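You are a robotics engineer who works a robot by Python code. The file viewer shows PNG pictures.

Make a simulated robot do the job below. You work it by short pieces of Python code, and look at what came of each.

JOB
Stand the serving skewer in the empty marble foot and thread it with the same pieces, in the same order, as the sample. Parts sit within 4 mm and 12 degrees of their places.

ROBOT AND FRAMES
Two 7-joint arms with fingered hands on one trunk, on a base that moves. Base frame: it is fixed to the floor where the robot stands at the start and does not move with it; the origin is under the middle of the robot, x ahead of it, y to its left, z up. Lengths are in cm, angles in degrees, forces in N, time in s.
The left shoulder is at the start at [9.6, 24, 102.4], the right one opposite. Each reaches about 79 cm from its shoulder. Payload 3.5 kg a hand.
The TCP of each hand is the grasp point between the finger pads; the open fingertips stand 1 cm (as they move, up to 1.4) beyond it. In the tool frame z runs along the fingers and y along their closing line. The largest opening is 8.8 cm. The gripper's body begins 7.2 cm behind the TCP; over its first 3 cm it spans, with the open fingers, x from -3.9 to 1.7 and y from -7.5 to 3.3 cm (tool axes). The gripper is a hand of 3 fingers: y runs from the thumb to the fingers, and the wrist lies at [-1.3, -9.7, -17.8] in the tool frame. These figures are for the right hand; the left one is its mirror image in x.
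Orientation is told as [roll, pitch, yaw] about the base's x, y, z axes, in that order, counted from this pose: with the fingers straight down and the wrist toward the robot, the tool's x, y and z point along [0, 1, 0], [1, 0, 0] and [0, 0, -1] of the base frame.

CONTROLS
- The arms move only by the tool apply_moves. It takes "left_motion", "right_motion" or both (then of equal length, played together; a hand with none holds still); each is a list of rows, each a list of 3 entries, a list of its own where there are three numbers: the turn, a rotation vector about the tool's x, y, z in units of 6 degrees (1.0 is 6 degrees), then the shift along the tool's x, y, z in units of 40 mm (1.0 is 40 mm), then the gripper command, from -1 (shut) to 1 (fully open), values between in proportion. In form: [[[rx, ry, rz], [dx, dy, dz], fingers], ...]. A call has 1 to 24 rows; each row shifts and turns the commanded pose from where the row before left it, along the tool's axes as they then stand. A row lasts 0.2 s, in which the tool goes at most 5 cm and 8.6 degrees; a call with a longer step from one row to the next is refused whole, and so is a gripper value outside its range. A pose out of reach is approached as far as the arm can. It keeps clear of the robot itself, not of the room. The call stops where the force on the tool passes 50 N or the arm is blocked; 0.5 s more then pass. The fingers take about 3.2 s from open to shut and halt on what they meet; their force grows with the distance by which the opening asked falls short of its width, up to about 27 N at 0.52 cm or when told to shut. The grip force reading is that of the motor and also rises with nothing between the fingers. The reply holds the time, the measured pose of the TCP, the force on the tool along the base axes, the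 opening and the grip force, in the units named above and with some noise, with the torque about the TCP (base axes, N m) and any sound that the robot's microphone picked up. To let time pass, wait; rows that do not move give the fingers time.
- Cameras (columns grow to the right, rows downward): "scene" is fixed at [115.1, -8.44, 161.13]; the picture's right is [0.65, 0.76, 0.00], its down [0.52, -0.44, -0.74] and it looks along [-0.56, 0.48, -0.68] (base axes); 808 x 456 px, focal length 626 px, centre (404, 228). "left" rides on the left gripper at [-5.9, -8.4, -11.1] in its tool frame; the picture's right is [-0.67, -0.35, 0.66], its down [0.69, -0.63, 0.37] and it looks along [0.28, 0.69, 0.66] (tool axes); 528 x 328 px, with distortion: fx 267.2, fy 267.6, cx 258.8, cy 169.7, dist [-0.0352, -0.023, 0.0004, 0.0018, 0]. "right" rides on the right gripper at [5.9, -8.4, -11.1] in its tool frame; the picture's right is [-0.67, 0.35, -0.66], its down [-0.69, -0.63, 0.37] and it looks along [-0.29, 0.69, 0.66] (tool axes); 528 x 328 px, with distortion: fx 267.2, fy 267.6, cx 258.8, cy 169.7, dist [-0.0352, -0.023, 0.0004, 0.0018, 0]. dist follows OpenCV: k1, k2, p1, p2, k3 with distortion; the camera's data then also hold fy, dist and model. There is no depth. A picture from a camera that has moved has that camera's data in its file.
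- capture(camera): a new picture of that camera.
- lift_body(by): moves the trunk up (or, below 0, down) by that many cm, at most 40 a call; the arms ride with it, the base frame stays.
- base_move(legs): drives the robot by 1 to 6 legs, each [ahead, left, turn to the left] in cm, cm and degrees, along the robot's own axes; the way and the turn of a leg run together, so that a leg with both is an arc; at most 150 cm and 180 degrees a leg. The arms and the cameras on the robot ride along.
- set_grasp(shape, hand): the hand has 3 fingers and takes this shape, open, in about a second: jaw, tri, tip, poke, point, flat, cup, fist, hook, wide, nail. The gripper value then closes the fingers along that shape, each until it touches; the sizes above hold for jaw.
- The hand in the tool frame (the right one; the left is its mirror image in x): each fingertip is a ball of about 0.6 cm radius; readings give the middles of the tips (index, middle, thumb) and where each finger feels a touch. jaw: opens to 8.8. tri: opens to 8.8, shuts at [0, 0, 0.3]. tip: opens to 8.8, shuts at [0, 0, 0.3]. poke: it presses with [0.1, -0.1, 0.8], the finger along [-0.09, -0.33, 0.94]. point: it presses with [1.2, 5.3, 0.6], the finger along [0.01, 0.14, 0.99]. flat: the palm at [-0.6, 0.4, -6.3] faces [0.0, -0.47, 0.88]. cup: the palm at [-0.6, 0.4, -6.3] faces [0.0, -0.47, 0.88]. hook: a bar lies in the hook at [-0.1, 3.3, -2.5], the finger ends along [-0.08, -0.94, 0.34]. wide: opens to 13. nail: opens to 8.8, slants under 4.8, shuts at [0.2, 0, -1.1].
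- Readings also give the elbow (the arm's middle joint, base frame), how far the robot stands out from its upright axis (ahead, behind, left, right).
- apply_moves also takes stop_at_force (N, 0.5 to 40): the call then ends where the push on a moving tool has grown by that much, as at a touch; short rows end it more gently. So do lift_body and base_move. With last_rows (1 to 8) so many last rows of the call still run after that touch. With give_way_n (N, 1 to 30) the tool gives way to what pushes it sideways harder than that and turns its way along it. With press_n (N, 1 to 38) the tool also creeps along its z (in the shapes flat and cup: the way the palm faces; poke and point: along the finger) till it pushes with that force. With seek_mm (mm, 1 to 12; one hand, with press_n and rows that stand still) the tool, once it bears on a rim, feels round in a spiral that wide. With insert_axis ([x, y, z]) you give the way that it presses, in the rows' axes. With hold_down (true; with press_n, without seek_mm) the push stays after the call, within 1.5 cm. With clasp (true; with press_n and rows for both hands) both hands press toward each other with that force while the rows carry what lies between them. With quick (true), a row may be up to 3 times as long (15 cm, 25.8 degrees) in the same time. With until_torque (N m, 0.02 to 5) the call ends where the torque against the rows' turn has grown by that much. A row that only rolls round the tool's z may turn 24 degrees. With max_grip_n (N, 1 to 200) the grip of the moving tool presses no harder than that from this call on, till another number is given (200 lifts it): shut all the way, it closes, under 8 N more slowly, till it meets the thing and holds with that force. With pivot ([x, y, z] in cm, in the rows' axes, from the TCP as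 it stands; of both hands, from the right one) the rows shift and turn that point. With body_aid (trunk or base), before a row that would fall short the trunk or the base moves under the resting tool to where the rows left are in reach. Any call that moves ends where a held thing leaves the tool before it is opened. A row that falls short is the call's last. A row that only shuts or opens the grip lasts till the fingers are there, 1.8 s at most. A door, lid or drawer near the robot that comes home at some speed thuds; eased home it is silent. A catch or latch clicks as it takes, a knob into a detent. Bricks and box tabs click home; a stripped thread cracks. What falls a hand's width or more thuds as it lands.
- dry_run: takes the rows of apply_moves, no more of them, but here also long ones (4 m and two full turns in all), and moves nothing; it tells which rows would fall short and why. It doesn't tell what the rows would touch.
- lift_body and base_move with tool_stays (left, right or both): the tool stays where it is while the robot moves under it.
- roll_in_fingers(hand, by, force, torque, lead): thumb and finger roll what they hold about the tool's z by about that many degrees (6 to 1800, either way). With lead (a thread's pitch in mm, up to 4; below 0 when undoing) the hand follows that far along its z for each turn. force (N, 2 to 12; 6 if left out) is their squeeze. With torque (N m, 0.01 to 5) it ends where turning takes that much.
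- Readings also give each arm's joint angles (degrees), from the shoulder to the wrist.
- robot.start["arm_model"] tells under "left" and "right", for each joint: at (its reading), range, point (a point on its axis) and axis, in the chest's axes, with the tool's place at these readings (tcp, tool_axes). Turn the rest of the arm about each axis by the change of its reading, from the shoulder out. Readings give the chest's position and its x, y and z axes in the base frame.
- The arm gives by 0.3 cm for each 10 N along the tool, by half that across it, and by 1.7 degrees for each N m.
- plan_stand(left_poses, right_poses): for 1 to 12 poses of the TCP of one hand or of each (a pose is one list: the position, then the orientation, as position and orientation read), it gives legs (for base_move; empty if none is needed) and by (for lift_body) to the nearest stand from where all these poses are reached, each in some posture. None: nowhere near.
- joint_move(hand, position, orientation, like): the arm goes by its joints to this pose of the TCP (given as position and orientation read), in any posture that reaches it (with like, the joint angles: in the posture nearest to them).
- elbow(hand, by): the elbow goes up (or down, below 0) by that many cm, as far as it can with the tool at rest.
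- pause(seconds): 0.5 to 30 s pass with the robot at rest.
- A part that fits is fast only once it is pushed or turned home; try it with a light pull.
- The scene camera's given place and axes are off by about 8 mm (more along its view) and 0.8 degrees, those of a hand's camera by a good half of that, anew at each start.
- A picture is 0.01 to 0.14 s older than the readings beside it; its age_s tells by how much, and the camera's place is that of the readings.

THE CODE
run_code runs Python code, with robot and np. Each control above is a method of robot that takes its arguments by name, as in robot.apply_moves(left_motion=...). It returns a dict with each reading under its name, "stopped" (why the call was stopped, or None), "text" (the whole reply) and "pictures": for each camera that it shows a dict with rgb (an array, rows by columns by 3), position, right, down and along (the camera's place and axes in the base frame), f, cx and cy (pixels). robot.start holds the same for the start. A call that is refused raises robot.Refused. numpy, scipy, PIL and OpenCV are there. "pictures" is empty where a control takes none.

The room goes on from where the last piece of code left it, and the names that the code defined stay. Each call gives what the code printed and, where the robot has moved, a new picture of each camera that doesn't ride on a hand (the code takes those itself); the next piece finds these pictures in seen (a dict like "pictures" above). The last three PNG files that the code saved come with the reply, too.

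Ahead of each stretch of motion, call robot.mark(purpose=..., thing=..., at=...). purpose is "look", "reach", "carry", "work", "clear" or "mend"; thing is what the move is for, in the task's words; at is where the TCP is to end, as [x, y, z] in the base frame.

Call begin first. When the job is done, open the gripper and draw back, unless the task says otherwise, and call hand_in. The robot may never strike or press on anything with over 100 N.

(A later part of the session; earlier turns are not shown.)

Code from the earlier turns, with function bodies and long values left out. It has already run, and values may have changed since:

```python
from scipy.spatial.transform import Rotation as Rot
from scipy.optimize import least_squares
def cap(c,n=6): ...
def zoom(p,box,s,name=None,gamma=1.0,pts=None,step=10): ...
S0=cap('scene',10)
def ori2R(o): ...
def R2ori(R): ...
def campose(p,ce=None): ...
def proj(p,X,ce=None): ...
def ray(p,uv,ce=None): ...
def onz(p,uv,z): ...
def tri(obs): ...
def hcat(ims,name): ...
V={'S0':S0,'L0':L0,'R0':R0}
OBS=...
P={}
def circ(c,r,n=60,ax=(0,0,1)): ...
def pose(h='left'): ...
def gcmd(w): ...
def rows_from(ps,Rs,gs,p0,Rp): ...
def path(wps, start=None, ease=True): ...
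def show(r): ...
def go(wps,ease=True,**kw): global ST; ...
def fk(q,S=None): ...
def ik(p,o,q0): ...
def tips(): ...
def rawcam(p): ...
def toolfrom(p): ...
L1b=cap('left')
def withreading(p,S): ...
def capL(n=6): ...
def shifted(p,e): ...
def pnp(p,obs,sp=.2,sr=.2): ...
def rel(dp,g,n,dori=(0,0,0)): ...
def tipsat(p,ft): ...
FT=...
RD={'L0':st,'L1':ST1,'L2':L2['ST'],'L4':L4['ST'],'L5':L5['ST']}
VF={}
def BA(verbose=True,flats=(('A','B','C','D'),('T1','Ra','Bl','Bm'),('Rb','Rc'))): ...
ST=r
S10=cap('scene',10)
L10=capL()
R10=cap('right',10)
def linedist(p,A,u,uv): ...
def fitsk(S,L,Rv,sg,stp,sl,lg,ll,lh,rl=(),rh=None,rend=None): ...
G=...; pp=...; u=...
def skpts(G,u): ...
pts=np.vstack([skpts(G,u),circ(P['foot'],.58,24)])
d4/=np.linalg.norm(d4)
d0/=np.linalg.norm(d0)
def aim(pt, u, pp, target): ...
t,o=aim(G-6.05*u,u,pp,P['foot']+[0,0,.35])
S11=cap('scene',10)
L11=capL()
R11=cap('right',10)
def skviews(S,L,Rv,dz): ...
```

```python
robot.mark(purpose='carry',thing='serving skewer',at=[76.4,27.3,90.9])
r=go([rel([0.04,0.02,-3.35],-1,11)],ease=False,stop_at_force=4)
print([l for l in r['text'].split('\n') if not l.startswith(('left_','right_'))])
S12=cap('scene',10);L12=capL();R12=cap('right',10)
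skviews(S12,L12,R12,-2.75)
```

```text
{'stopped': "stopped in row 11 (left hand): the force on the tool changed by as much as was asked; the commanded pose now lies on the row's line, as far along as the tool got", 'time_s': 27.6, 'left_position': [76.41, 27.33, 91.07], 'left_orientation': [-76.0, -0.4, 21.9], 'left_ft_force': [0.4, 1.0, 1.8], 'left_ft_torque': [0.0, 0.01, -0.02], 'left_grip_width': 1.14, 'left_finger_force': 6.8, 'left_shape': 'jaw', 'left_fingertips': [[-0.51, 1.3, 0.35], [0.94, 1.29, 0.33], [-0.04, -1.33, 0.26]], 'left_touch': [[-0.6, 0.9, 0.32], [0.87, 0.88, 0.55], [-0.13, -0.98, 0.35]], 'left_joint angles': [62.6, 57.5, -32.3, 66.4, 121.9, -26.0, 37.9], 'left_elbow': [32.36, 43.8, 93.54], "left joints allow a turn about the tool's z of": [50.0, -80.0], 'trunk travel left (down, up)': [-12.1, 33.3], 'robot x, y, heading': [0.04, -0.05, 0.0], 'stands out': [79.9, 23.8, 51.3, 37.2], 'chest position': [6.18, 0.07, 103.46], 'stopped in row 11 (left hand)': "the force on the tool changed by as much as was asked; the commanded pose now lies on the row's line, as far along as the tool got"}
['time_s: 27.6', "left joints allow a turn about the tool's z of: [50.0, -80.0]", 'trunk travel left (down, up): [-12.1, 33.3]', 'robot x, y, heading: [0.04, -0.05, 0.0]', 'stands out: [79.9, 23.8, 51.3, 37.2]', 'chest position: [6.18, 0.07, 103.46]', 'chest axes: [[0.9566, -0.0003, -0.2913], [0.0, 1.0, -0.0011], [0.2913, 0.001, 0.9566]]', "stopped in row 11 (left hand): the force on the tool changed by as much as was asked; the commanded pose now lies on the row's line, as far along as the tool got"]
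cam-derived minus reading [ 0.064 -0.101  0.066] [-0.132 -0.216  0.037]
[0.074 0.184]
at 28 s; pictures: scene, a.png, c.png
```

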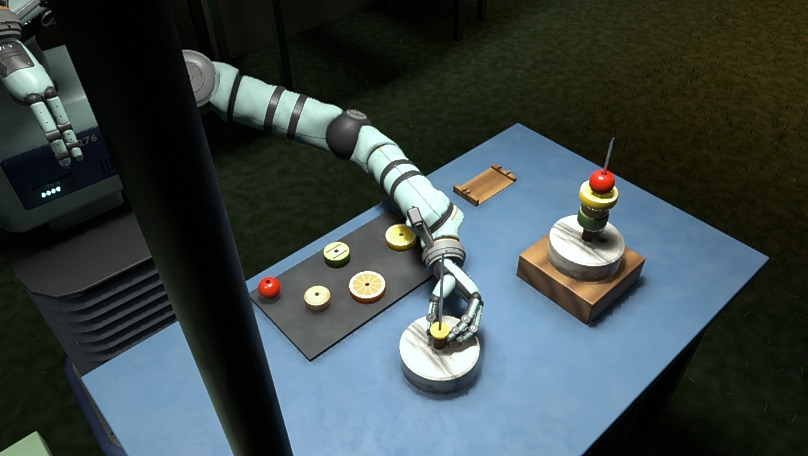

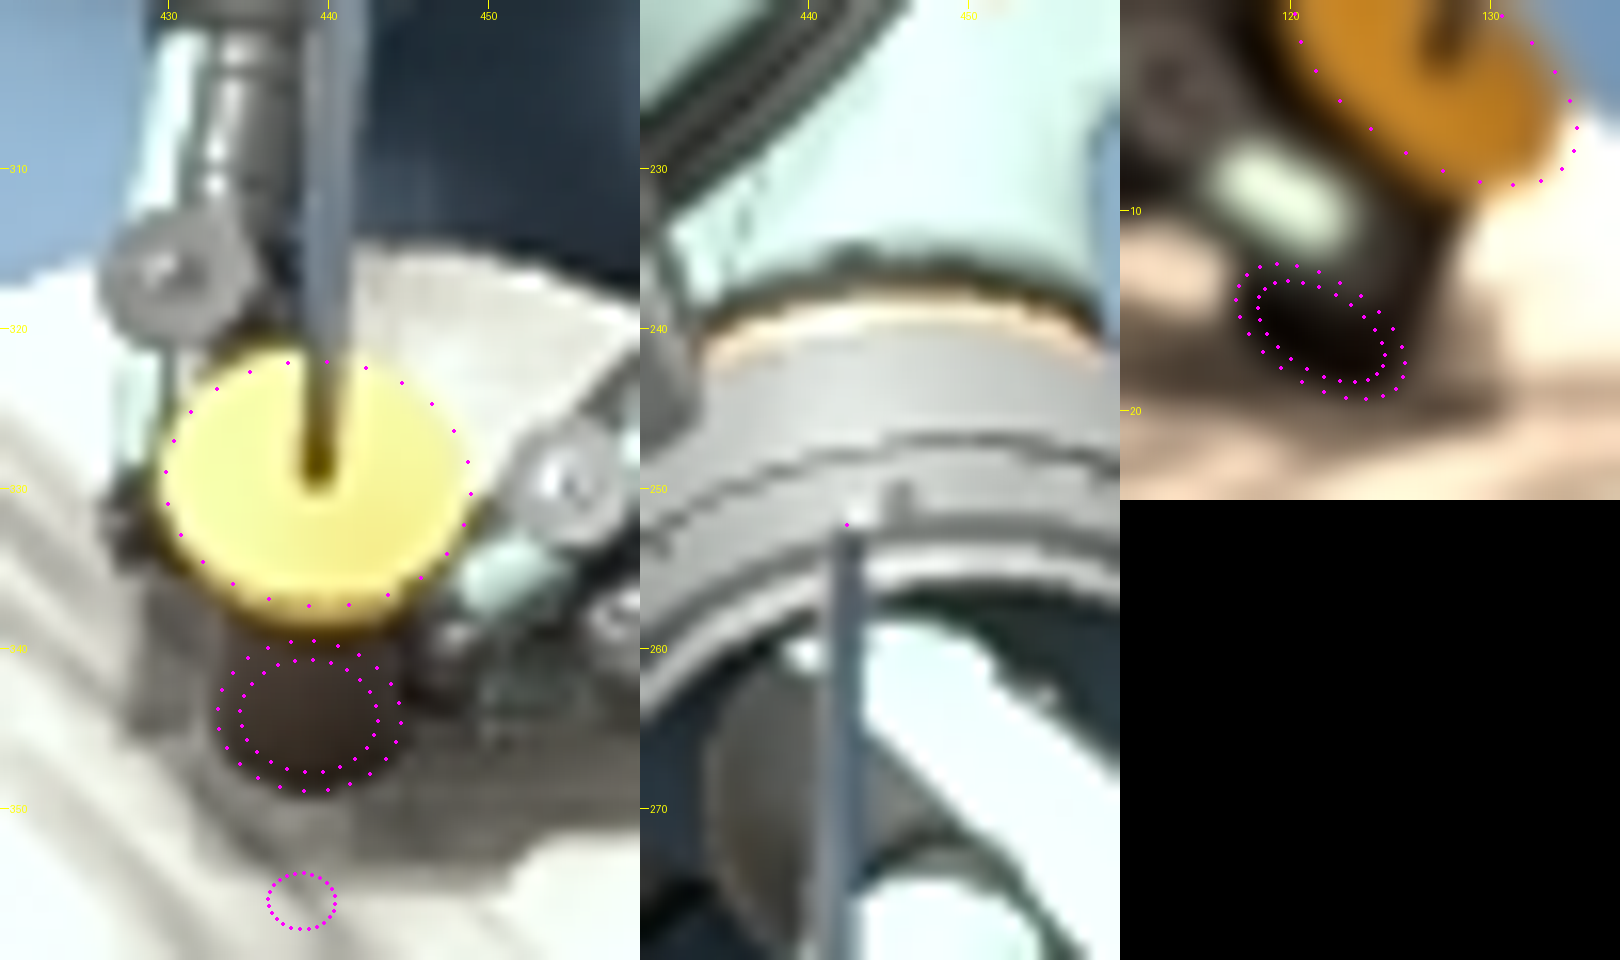

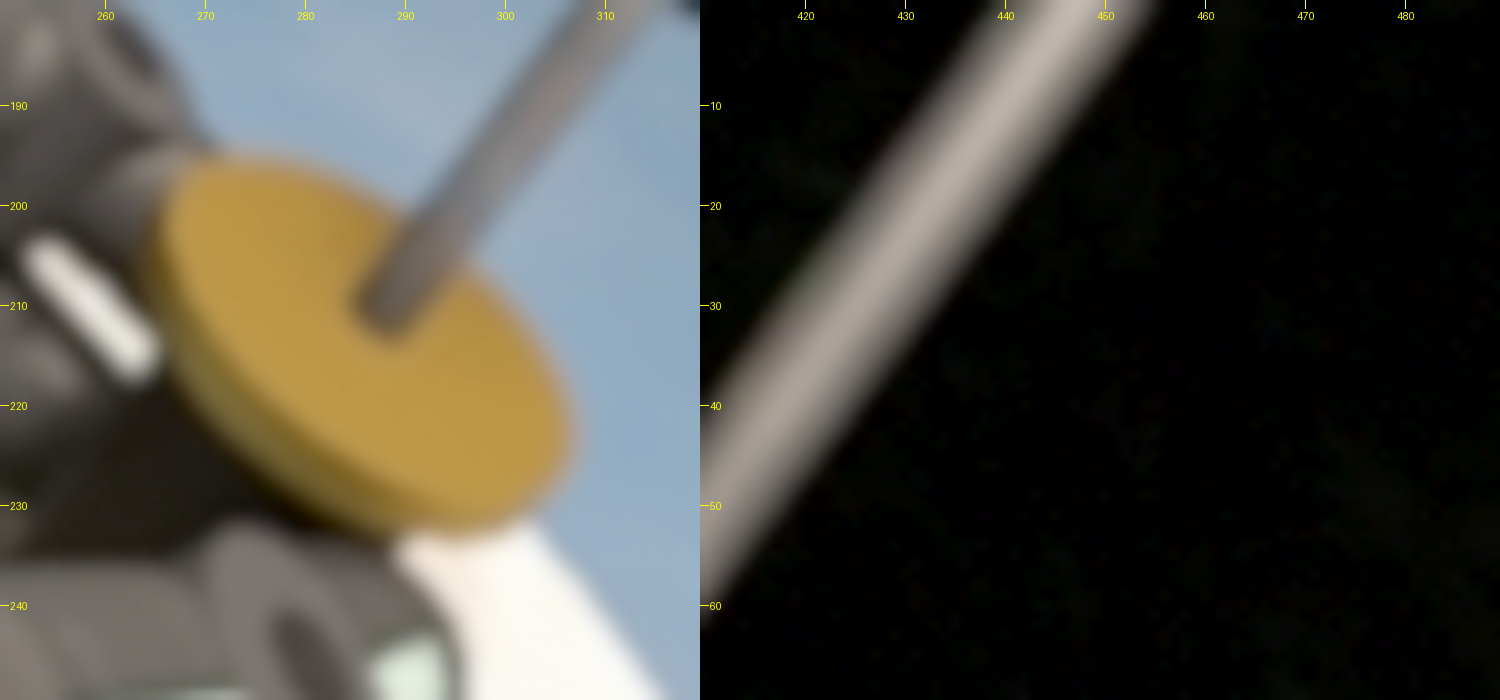

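```python
robot.mark(purpose='clear',thing='serving skewer',at=[74.8,31,92.6])
g=gcmd(6.2)
W=[rel([0,0,0.03],g,3),rel([-1.6,3.7,1.5],g,4,(4,0,0)),((61,32,96),(-46,0,14),g,6),((51.2,27.9,91.3),(-30,0,10),g,6)]
rows=path(W);print(path.mx,robot.dry_run(left_motion=rows)['text'])
print(path.Q[:8])
robot.mark(purpose='reach',thing='zucchini slice',at=[51.2,27.3,87.3])
r=go(W)
S13=cap('scene',10);L13=capL()
zoom(L13,(0,0,528,328),3,'a.png',0.8,proj(L13['raw'],np.vstack([[P[k] for k in('foot','orange','mush','tom','C','zuc')]])),step=20)
zoom(S13,(380,230,500,400),6,'b.png',0.7,proj(S13,P['foot']+np.array([[0,0,3.3],[0,0,18.3]])))
```

```text
(np.float64(2.94619506688543), np.float64(5.609519531240504)) every row is in reach
left fingertips at the last pose, as now bent (base frame): [[52.7, 27.3, 91.1], [52.5, 28.7, 90.5], [50.0, 27.4, 91.0]]
[[ 76.41   27.33   91.074 -76.     -0.4    21.9  ]
 [ 76.41   27.33   91.084 -76.     -0.4    21.9  ]
 [ 76.41   27.33   91.1   -76.     -0.4    21.9  ]
 [ 76.282  27.854  91.257 -75.668  -0.4    21.9  ]
 [ 75.936  29.036  91.624 -74.78   -0.4    21.9  ]
 [ 75.426  30.289  92.096 -73.503  -0.4    21.9  ]
 [ 74.81   31.03   92.57  -72.     -0.4    21.9  ]
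 [ 73.6    31.302  93.13  -69.449  -0.37   21.438]]
{'stopped': None, 'time_s': 33.1, 'left_position': [51.13, 27.66, 91.33], 'left_orientation': [-29.9, -0.1, 10.1], 'left_ft_force': [0.1, -0.2, 0.0], 'left_ft_torque': [0.01, -0.01, 0.03], 'left_grip_width': 6.38, 'left_finger_force': 0.1, 'left_shape': 'jaw', 'left_fingertips': [[-0.58, 3.63, 0.4], [0.91, 3.7, 0.23], [0.0, -3.79, 0.33]], 'left_joint angles': [56.3, 107.8, -40.4, 128.5, 90.1, -41.6, 86.3], 'left_elbow': [16.33, 52.15, 111.63], "left joints allow a turn about the tool's z of": [10.0, -70.0], 'trunk travel left (down, up)': [-12.1, 33.3], 'robot x, y, heading': [0.04, -0.05, 0.0], 'stands out': [56.8, 23.8, 59.9, 37.2], 'chest position': [6.09, 0.08, 103.38]}
cam-derived minus reading [-0.07   0.001 -0.198] [-0.081 -0.04  -0.069]
at 33 s; pictures: scene, a.png, b.png
```

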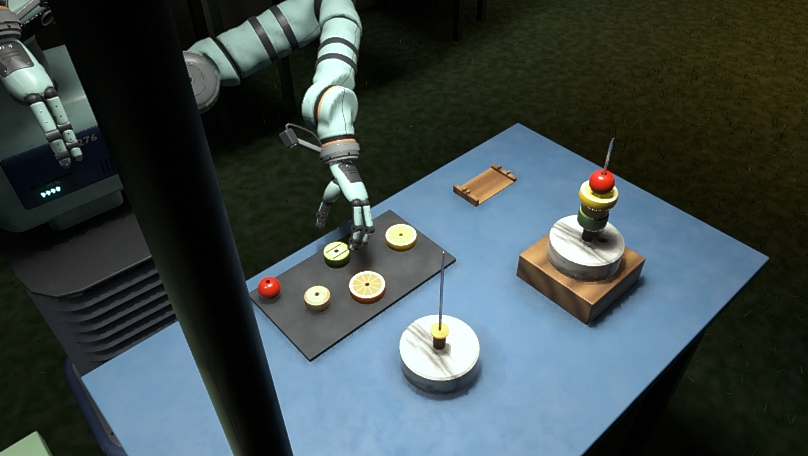

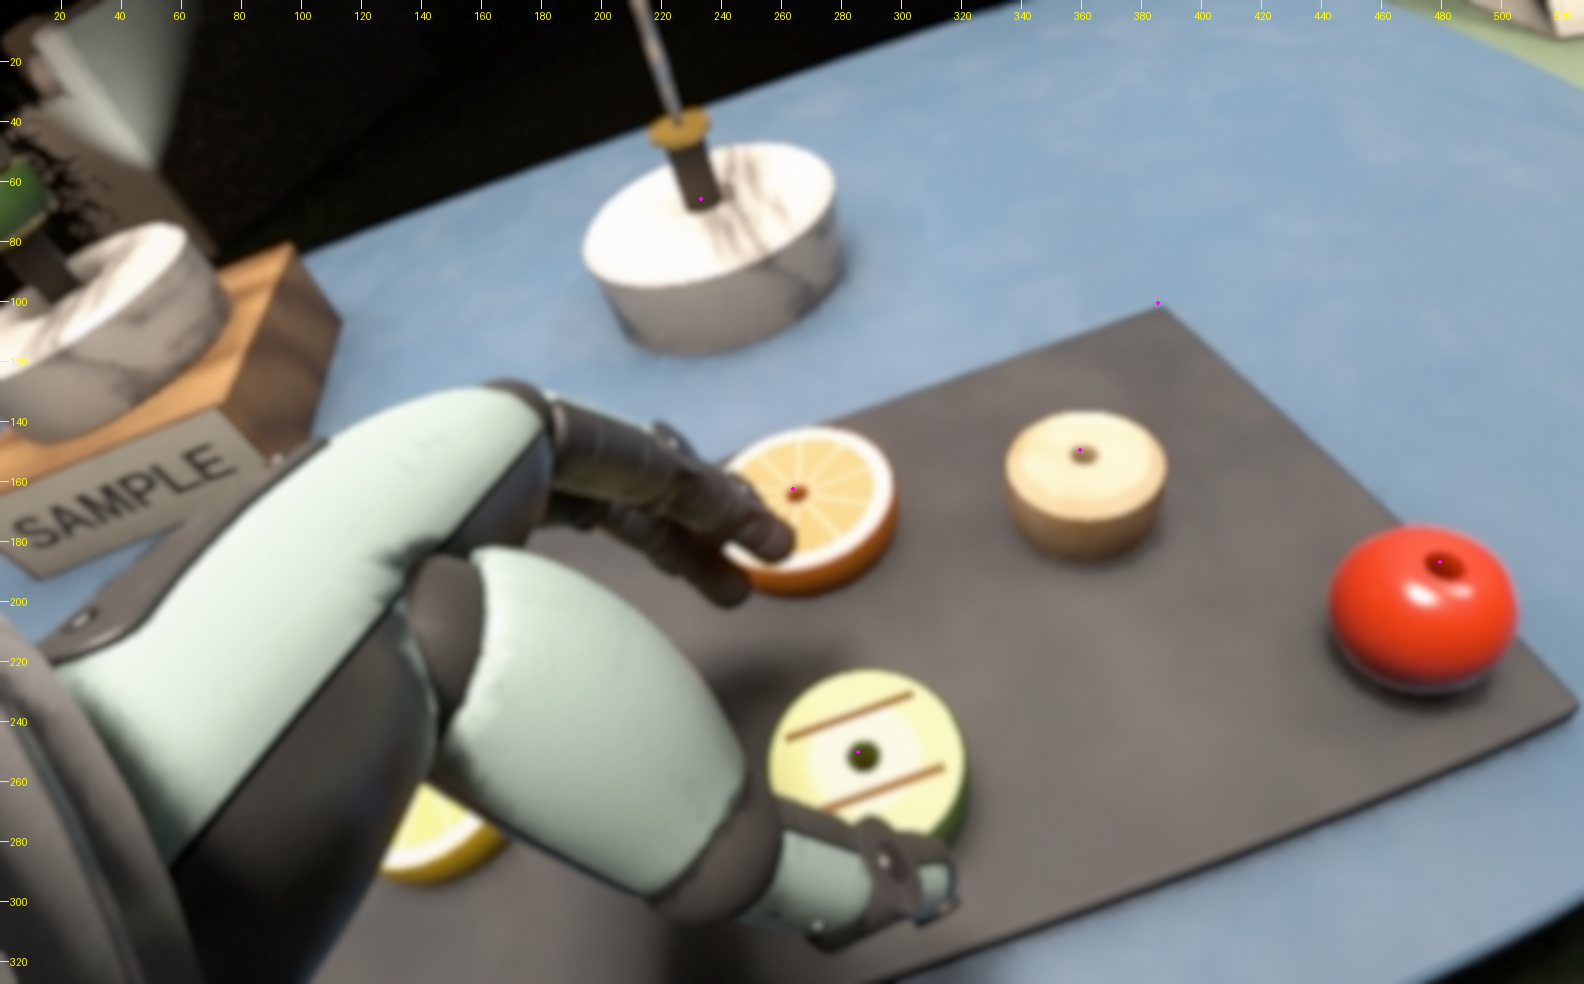

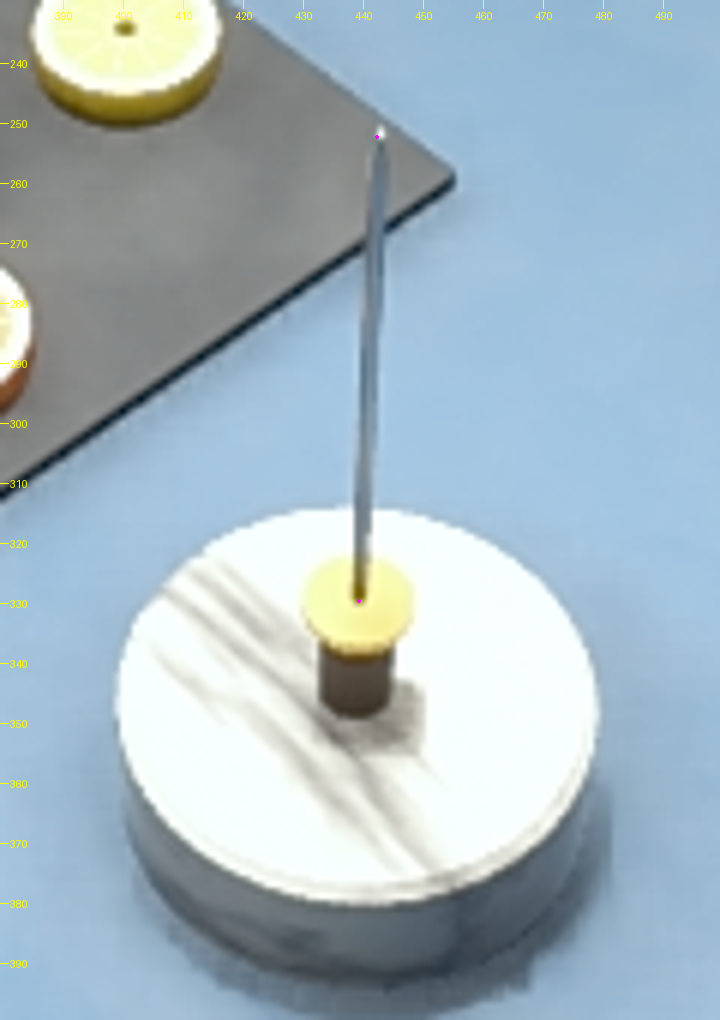

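```python
def addview(name,L,obs):
    V[name]=L['raw'];FT[name]=L['ST']['left_fingertips'];RD[name]=L['ST']
    for k,uv in obs.items():OBS.setdefault(k,{})[name]=uv
addview('L13',L13,dict(zuc=(287,251.6),orange=(264.8,164),mush=(360.6,151),tom=(481,188.3),C=(387.2,101),D=(526.5,233.7),Guard=(226,41.3)))
OBS['Guard']['S0']=(439.1,329.4)
addview('L10',L10,dict(foot=(225.3,293.8),G10=(287.3,212.8)));OBS['G10']['S0']=(442.7,310.6)
BA(['foot','zuc','orange','mush','tom','lem','C','D','Guard','G10'])
pp,RR=toolfrom(VF['L13']);zs=P['C'][2]
tg=np.r_[P['zuc'][:2]+[0.05,0.04],zs+1.55];print(pp,tg)
r=go([rel(tg-pp,gcmd(5.4),5,np.array([-30,0,10])-ST['left_orientation'])])
L14=capL()
q=pnp(L14['raw'],{'zuc':proj(L14['raw'],P['zuc'])})
zoom(L14,(0,0,528,328),3,'a.png',0.8,proj(L14['raw'],np.vstack([[P[k] for k in('foot','orange','mush','tom','C','zuc')]])),step=20)
```

```text
cost 18.45038388085239 {'scene': array([-1.064,  0.483,  0.004, -0.595, -1.117,  0.066]), 'left': array([-0.128, -0.41 , -0.071, -0.162,  0.338,  0.24 ]), 'right': array([-0.058, -0.25 ,  0.73 , -0.255, -0.09 , -0.097])}
L0 vs cam [-0.04  -0.013 -0.114 -0.062  0.06   0.045] vs reading [-0.04  -0.013 -0.114] [-0.062  0.06   0.045]
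L1 vs cam [ 0.058  0.036  0.109  0.012 -0.044 -0.084] vs reading [-0.271 -0.091 -0.104] [-0.116  0.005 -0.183]
L2 vs cam [ 0.004 -0.018 -0.064 -0.01   0.067  0.032] vs reading [-0.14  -0.059 -0.165] [ 0.02  -0.006  0.015]
L4 vs cam [0.007 0.011 0.045 0.002 0.007 0.064] vs reading [-0.125 -0.033 -0.013] [-0.096 -0.034  0.062]
L5 vs cam [-0.037 -0.106  0.025  0.014  0.004 -0.054] vs reading [-0.15  -0.135 -0.244] [-0.065  0.011 -0.109]
L13 vs cam [ 0.021  0.024  0.039  0.032 -0.003 -0.003] vs reading [-0.049  0.025 -0.158] [-0.049 -0.049 -0.072]
L10 vs cam [ 0.097  0.211 -0.008  0.015 -0.007  0.   ] vs reading [-0.099  0.083 -0.018] [-0.001 -0.092 -0.076]
foot [76.485 26.988 89.033] [0.11 0.09 0.11] {'S0': [-0.1, -0.0], 'L0': [-0.0, -0.0], 'R0': [0.1, 0.1], 'L10': [-0.0, -0.0]}
orange [59.745 26.891 87.347] [0.09 0.07 0.09] {'S0': [-0.1, 0.0], 'L0': [0.0, 0.1], 'R0': [-0.0, 0.0], 'L13': [-0.0, -0.1]}
mush [57.054 19.397 88.233] [0.09 0.06 0.09] {'S0': [0.1, 0.0], 'L0': [-0.0, 0.0], 'R0': [-0.1, 0.0], 'L13': [0.1, -0.1]}
tom [50.606 14.727 88.963] [0.09 0.06 0.09] {'S0': [0.1, 0.0], 'L0': [0.1, 0.0], 'R0': [-0.1, 0.0], 'L13': [-0.0, -0.1]}
zuc [51.012 27.17  87.881] [0.08 0.06 0.1 ] {'S0': [0.0, -0.0], 'L0': [-0.0, -0.1], 'L13': [0.0, 0.0]}
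lem [54.399 38.047 87.306] [0.09 0.08 0.11] {'S0': [-0.0, 0.0], 'L0': [-0.0, 0.0]}
C [64.777 12.71  85.744] [0.13 0.09 0.11] {'S0': [-0.3, 0.0], 'L0': [0.1, 0.2], 'R0': [0.3, 0.2], 'L13': [-0.3, 0.2]}
D [48.038 11.947 85.74 ] [0.11 0.09 0.11] {'L0': [-0.1, -0.2], 'R0': [0.5, -0.2], 'L13': [-0.0, 0.4]}
Guard [76.462 26.974 92.375] [0.15 0.11 0.13] {'L13': [0.1, 0.0], 'S0': [0.1, -0.0]}
G10 [76.776 27.162 96.508] [0.15 0.11 0.11] {'L10': [-0.0, -0.0], 'S0': [-0.1, 0.0]}
[51.081 27.685 91.172] [51.062 27.21  87.294]
{'stopped': None, 'time_s': 34.4, 'left_position': [51.27, 27.27, 87.32], 'left_orientation': [-29.9, 0.0, 10.1], 'left_ft_force': [0.3, 0.3, 0.0], 'left_ft_torque': [0.0, 0.01, 0.03], 'left_grip_width': 5.47, 'left_finger_force': 0.1, 'left_shape': 'jaw', 'left_fingertips': [[-0.51, 3.26, 0.26], [0.91, 3.29, 0.27], [-0.03, -3.29, 0.24]], 'left_joint angles': [52.3, 103.6, -42.3, 128.8, 78.4, -39.6, 91.9], 'left_elbow': [17.77, 52.68, 109.35], "left joints allow a turn about the tool's z of": [10.0, -70.0], 'trunk travel left (down, up)': [-12.1, 33.3], 'robot x, y, heading': [0.04, -0.05, 0.0], 'stands out': [56.8, 23.8, 60.1, 37.2], 'chest position': [6.08, 0.08, 103.38]}
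cam-derived minus reading [-0.134 -0.038  0.02 ] [-0.084 -0.124 -0.055]
pnp [0. 0. 0. 0. 0. 0.] [ 0. -0.]
at 34 s; pictures: scene, a.png
```

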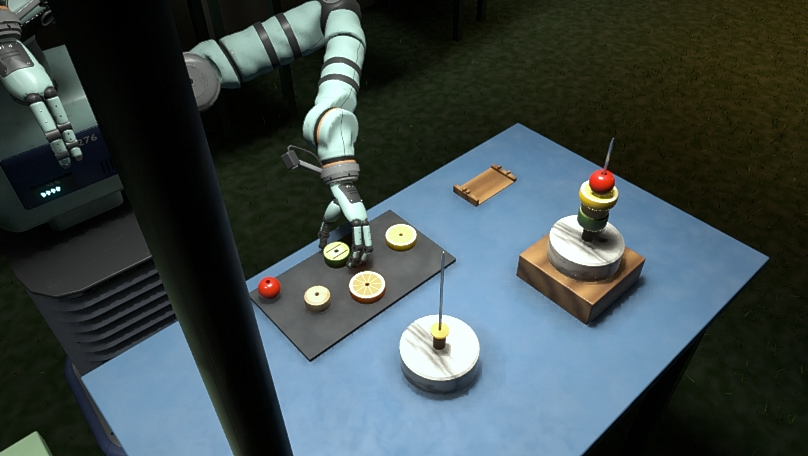

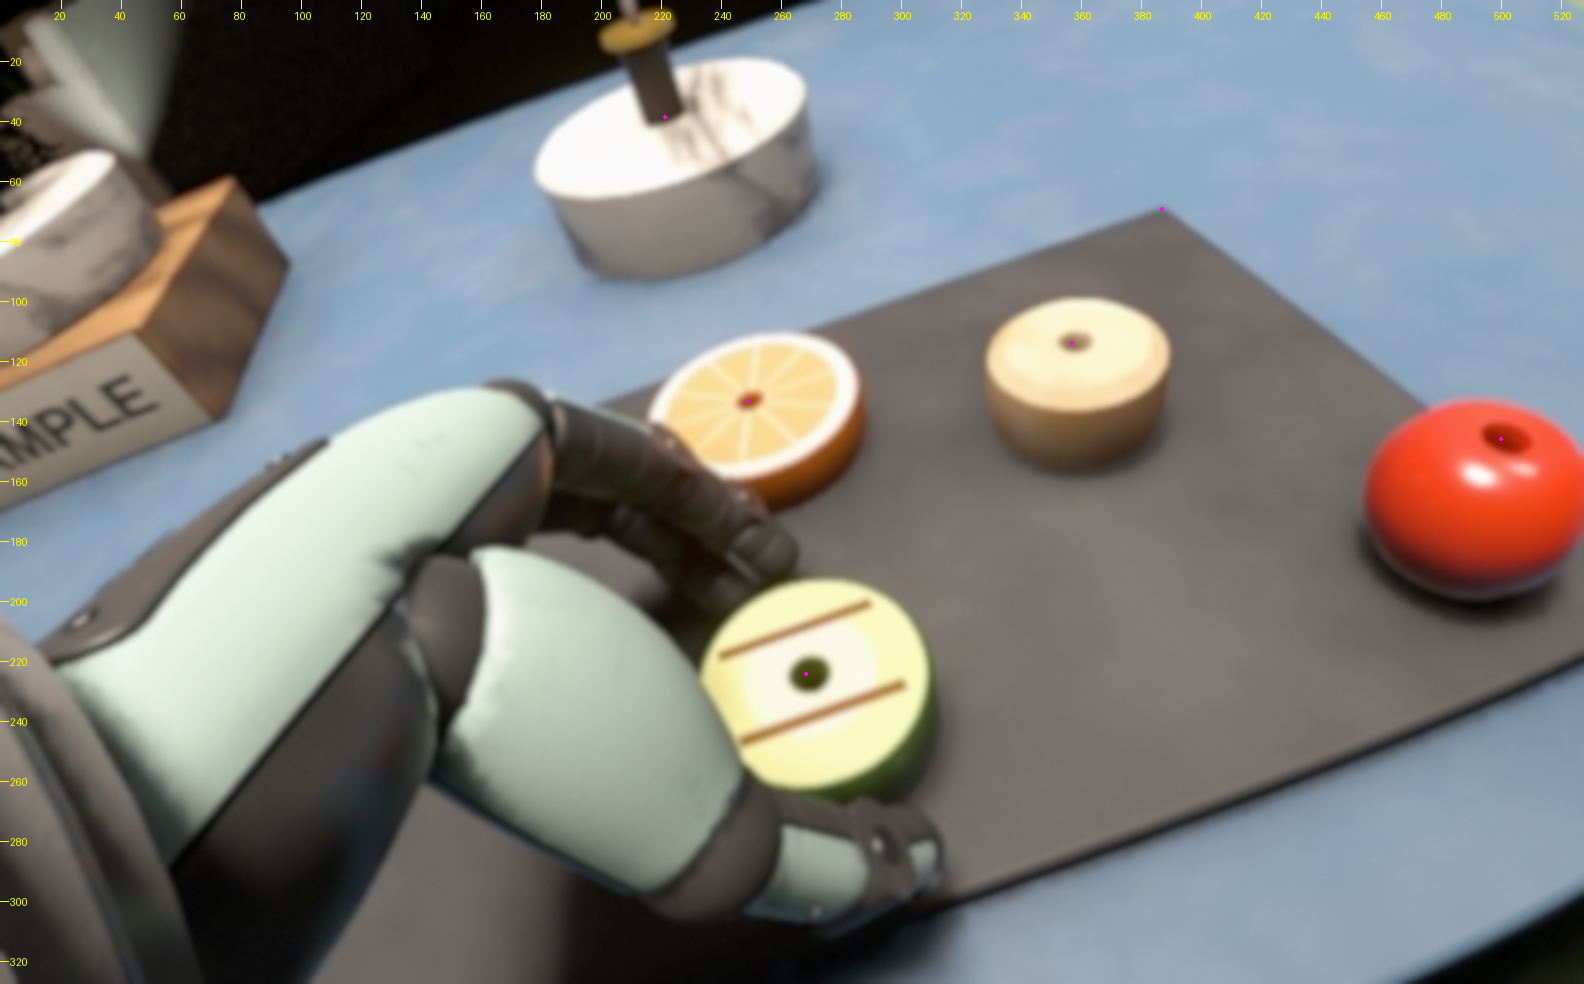

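```python
r=go([rel([-.05,0,0],-1,4)],max_grip_n=7)
L15=capL();S15=cap('scene')
hcat([zoom(L15,(200,150,350,310),6,None,0.8,proj(L15['raw'],P['zuc'][None])),zoom(S15,(310,220,380,280),9,None,.8,proj(S15,P['zuc'][None]))],'a.png')
```

```text
{'stopped': None, 'time_s': 36.2, 'left_position': [51.11, 27.29, 87.29], 'left_orientation': [-30.0, -0.1, 10.1], 'left_ft_force': [0.1, 0.1, 1.0], 'left_ft_torque': [0.0, -0.01, 0.02], 'left_grip_width': 3.72, 'left_finger_force': 6.7, 'left_shape': 'jaw', 'left_fingertips': [[-0.59, 2.28, 0.32], [0.77, 2.3, 0.24], [0.05, -2.69, 0.28]], 'left_touch': [[-0.41, 1.98, 0.31], [0.9, 1.83, 0.39], [-0.06, -2.29, 0.24]], 'left_joint angles': [52.2, 103.9, -42.3, 129.0, 78.3, -39.5, 92.0], 'left_elbow': [17.71, 52.57, 109.25], "left joints allow a turn about the tool's z of": [10.0, -70.0], 'trunk travel left (down, up)': [-12.1, 33.3], 'robot x, y, heading': [0.04, -0.05, 0.0], 'stands out': [56.2, 23.8, 60.1, 37.2], 'chest position': [6.08, 0.08, 103.38]}
cam-derived minus reading [-0.066  0.029 -0.005] [ 0.026 -0.062 -0.031]
at 36 s; pictures: scene, a.png
```

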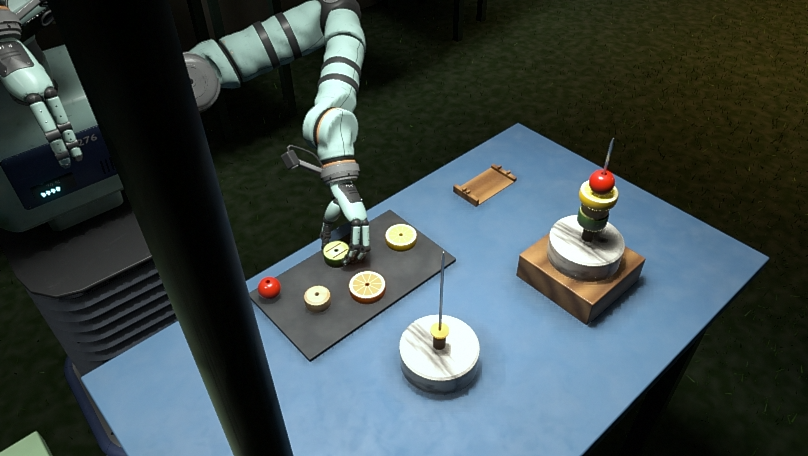

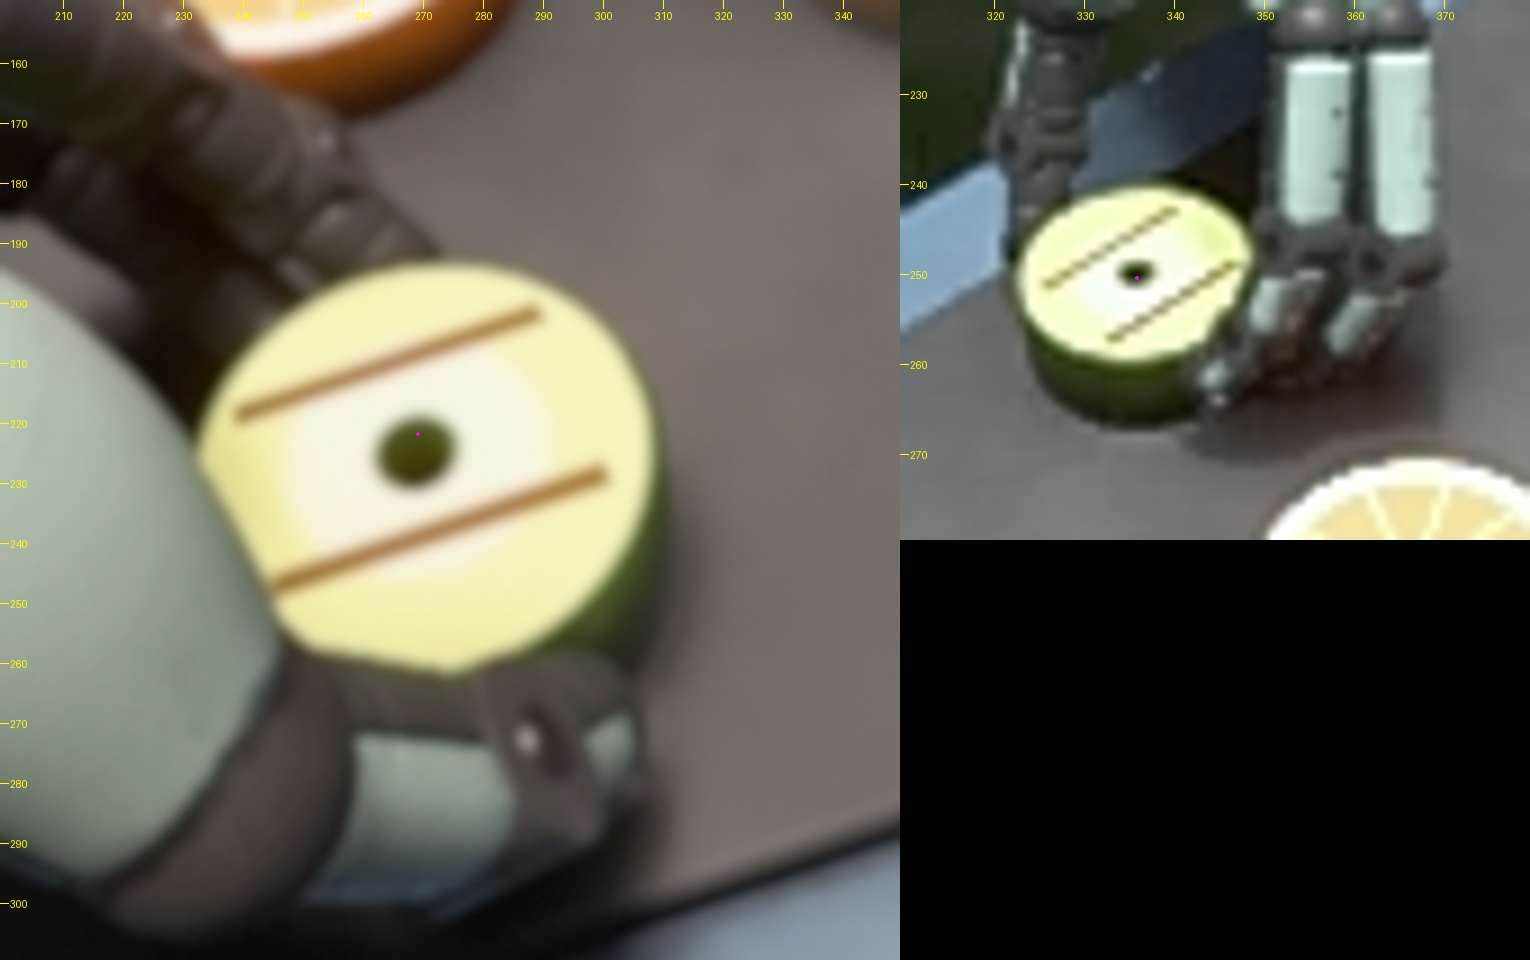

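```python
AX=(P['foot'][:2]+P['Guard'][:2])/2
C_,d_=ray(S13,(442.9,251.0));TIP=C_+d_*((AX-C_[:2])@d_[:2])/(d_[:2]@d_[:2]);print('tip',TIP)
pp,RR=toolfrom(L15['raw']);hT=RR.T@(onz(L15['raw'],(268.8,224.9),P['zuc'][2])-pp);print(hT)
oT=np.array([-30,0,20.]);hz=P['zuc'][2]-zs
tgt=np.r_[AX,TIP[2]+1.0+hz]-ori2R(oT)@hT;print(tgt)
W=[(np.array(ST['left_position'])+[1,0,5],(-30,0,11),-1,4),((66,27.2,tgt[2]+.3),(-30,0,18),-1,8),(tgt,oT,-1,6)]
print(robot.dry_run(left_motion=path(W+[(tgt-[0,0,16],oT,-1,5)]))['text']);path(W);print(path.mx)
robot.mark(purpose='carry',thing='zucchini slice',at=[76.6,27.1,93.9])
r=go(W)
L16=capL();S16=cap('scene',10)
axp=np.array([np.r_[AX,z] for z in(92.375,97,102,TIP[2])])
def thrviews(L,S):
    zoom(L,(200,150,360,328),7,'a.png',0.8,proj(L['raw'],axp));zoom(S,(405,200,485,280),14,'b.png',.8,proj(S,axp))
thrviews(L16,S16)
zoom(L16,(0,0,528,328),2,'c.png',.7,step=50)
```

```text
tip [ 76.513  27.022 107.515]
[-0.343 -0.218 -0.49 ]
[ 76.661  27.104 110.056]
every row is in reach
left fingertips at the last pose, as now bent (base frame): [[79.2, 27.3, 94.0], [78.7, 28.5, 93.4], [74.3, 26.1, 93.9]]
(np.float64(3.6239390695291243), np.float64(1.104195845032456))
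{'stopped': None, 'time_s': 40.3, 'left_position': [76.9, 27.09, 110.03], 'left_orientation': [-29.9, 0.0, 19.7], 'left_ft_force': [-0.1, -0.4, -0.1], 'left_ft_torque': [0.01, 0.01, 0.01], 'left_grip_width': 3.75, 'left_finger_force': 6.7, 'left_shape': 'jaw', 'left_fingertips': [[-0.54, 2.29, 0.28], [0.77, 2.3, 0.24], [0.05, -2.69, 0.28]], 'left_touch': [[-0.39, 1.9, 0.22], [0.88, 1.85, 0.33], [0.14, -2.32, 0.2]], 'left_joint angles': [109.1, 53.2, -44.2, 42.9, 99.3, -87.9, 67.5], 'left_elbow': [38.75, 35.33, 111.57], "left joints allow a turn about the tool's z of": [40.0, -20.0], 'trunk travel left (down, up)': [-12.1, 33.3], 'robot x, y, heading': [0.04, -0.05, 0.0], 'stands out': [81.5, 23.8, 42.6, 37.3], 'chest position': [6.16, 0.1, 103.49]}
cam-derived minus reading [-0.11  -0.125 -0.052] [-0.112 -0.179  0.025]
at 40 s; pictures: scene, a.png, b.png, c.png
```

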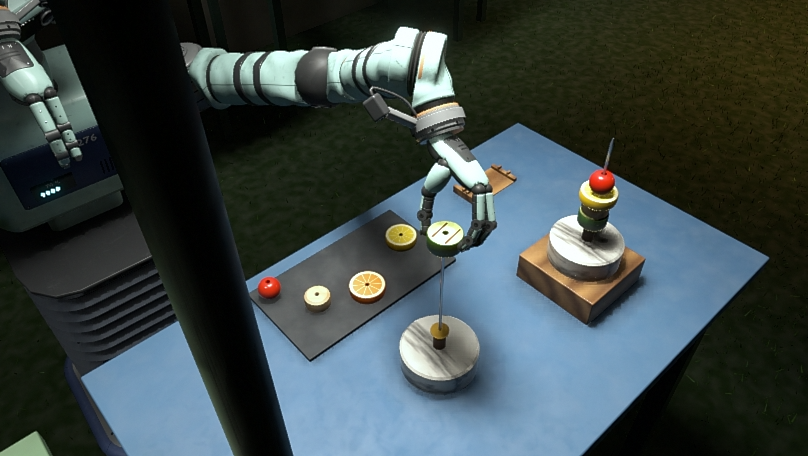

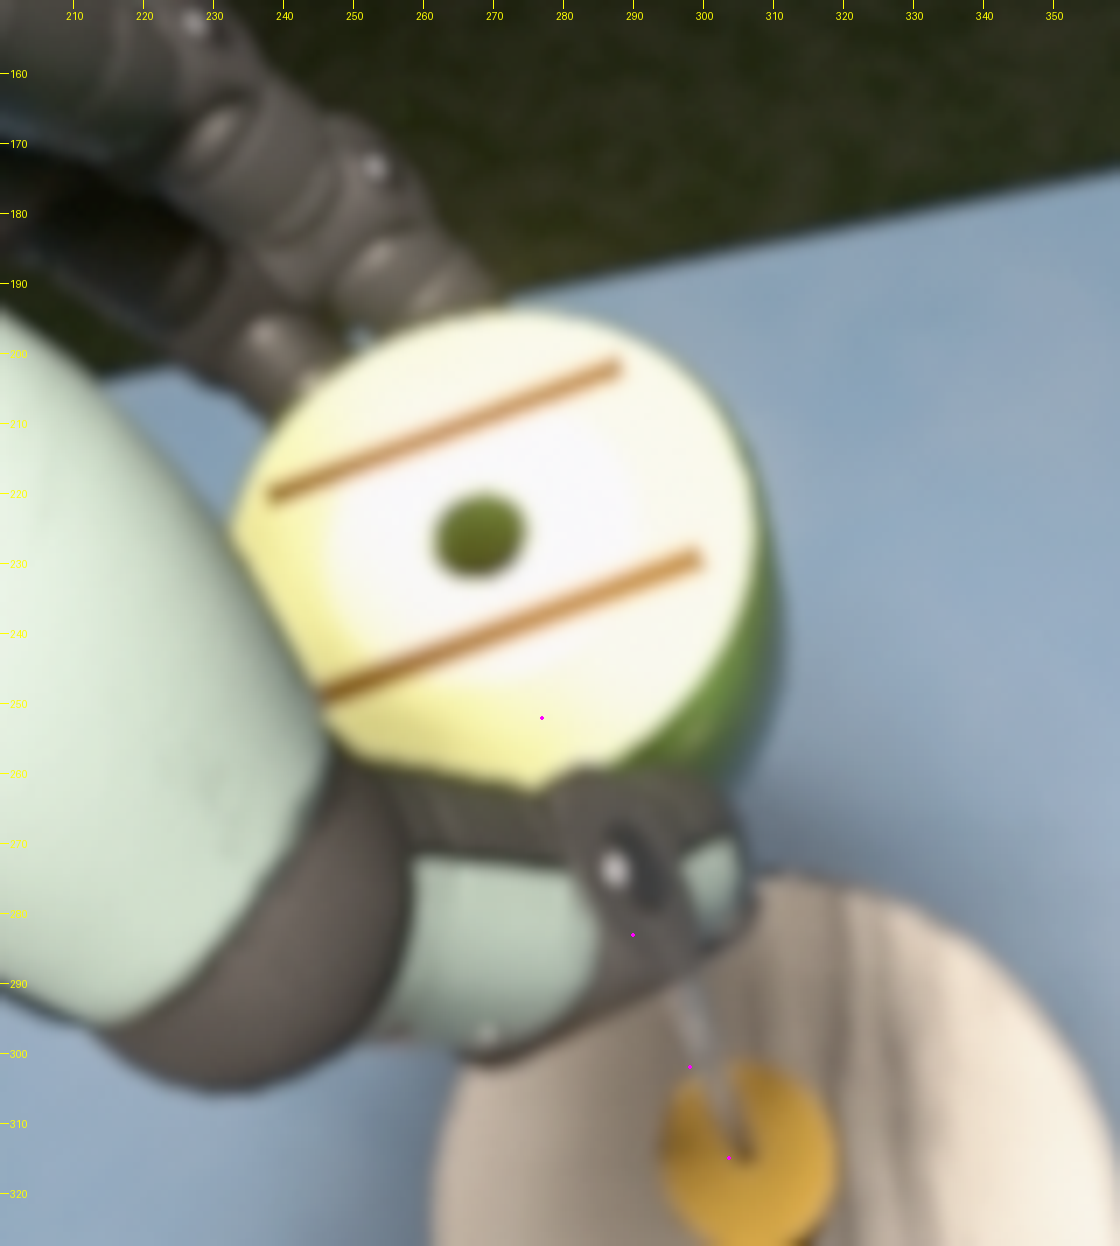

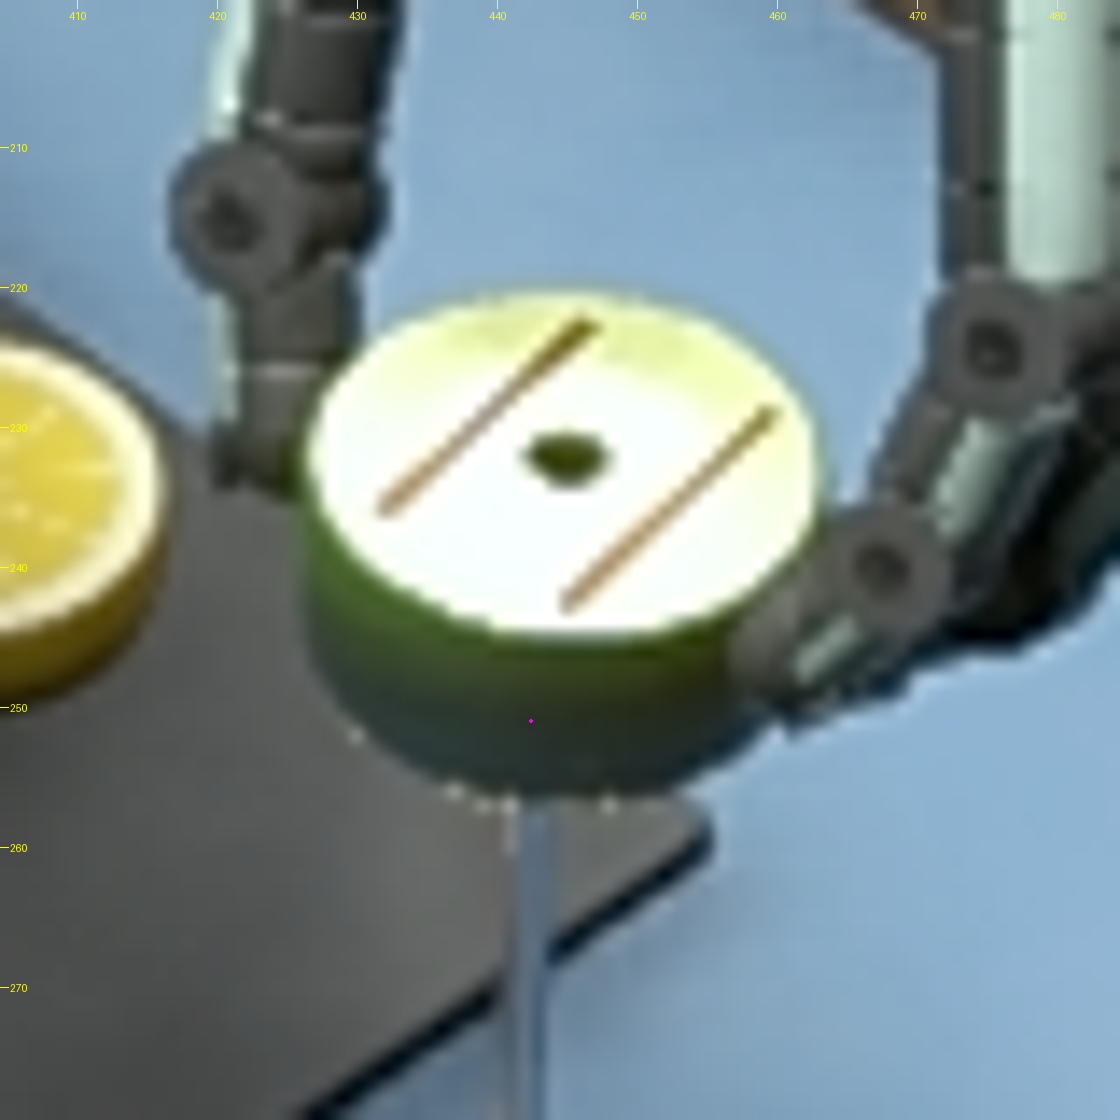

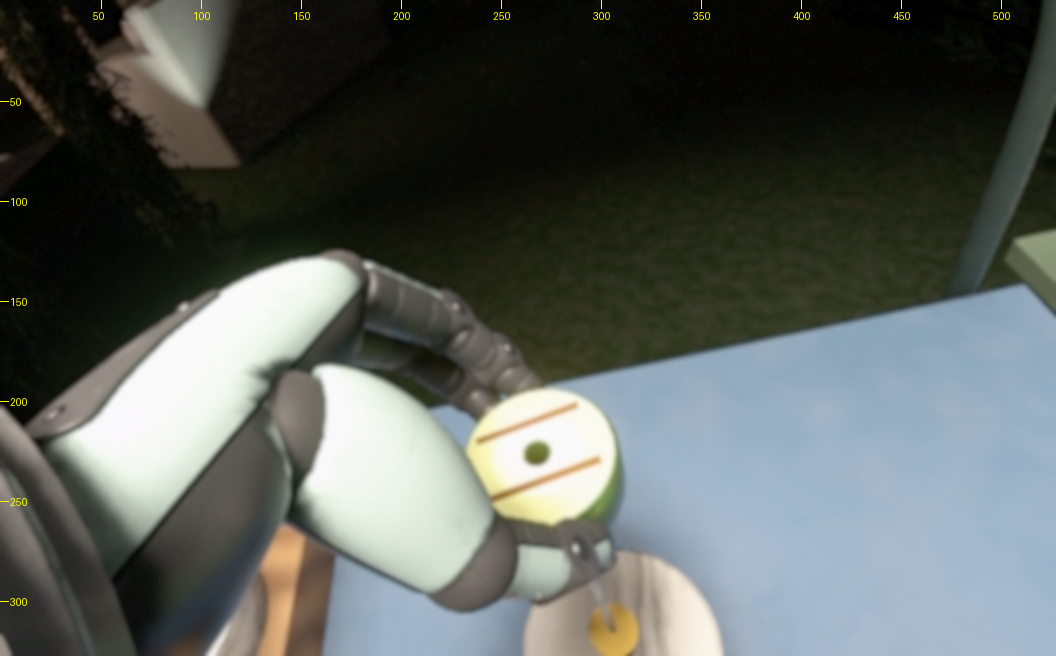

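```python
def fithole(L,S,lh,sh,hT,ref,lref):
    def res(x):
        q=shifted(L['raw'],x[3:9]);pp,RR=toolfrom(q)
        r=[(proj(S,x[:3])-sh)/.3,(proj(q,x[:3])-lh)/.5,(RR.T@(x[:3]-pp)-hT)/.1,x[3:9]/.15]
        if ref is not None:r.append((proj(q,ref)-lref)/.6)
        return np.concatenate(r)
    s=least_squares(res,np.r_[TIP+[0,0,3],np.zeros(6)]);print('res',s.fun.round(1),'off',s.x[3:]);print('hole-tip',s.x[:3]-TIP)
    return s.x[:3],shifted(L['raw'],s.x[3:9])
H,q=fithole(L16,S16,(268,226),(445,232.2),hT,P['Guard'],(306.3,314.7))
M=np.array([tri([(q,a),(S16,b)]) for a,b in[((237.7,220.5),(459.8,228.7)),((288.3,201.7),(444.7,242.8)),((299.7,228.9),(431.6,236.2)),((245,249.3),(447,222.3))]])
print(M-H);n=np.linalg.svd(M-M.mean(0))[2][2];n*=np.sign(n[2]);print(np.degrees(n[:2]))
def disc(H,n,prof):return np.vstack([circ(H-n*s,r,40,n) for s,r in prof])
pts=disc(H,n,[(0,2.13),(2.13,2.13)])
hcat([zoom(L16,(225,185,325,285),8,None,0.8,proj(q,pts)),zoom(S16,(420,215,470,265),16,None,.8,proj(S16,pts))],'a.png')
```

```text
res [-0.4  0.1 -0.1 -0.3  0.7 -0.1 -0.   0.1  1.7  0.2  0.1  0.2 -0.  -0.1  0.3] off [ 0.009  0.257  0.034  0.014  0.036 -0.001]
hole-tip [0.066 0.133 3.06 ]
[[ 0.658  1.733 -0.032]
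 [ 1.318 -1.241  0.051]
 [-0.472 -1.648  0.036]
 [-1.131  1.32  -0.04 ]]
[-0.688  1.378]
at 40 s; pictures: a.png
```

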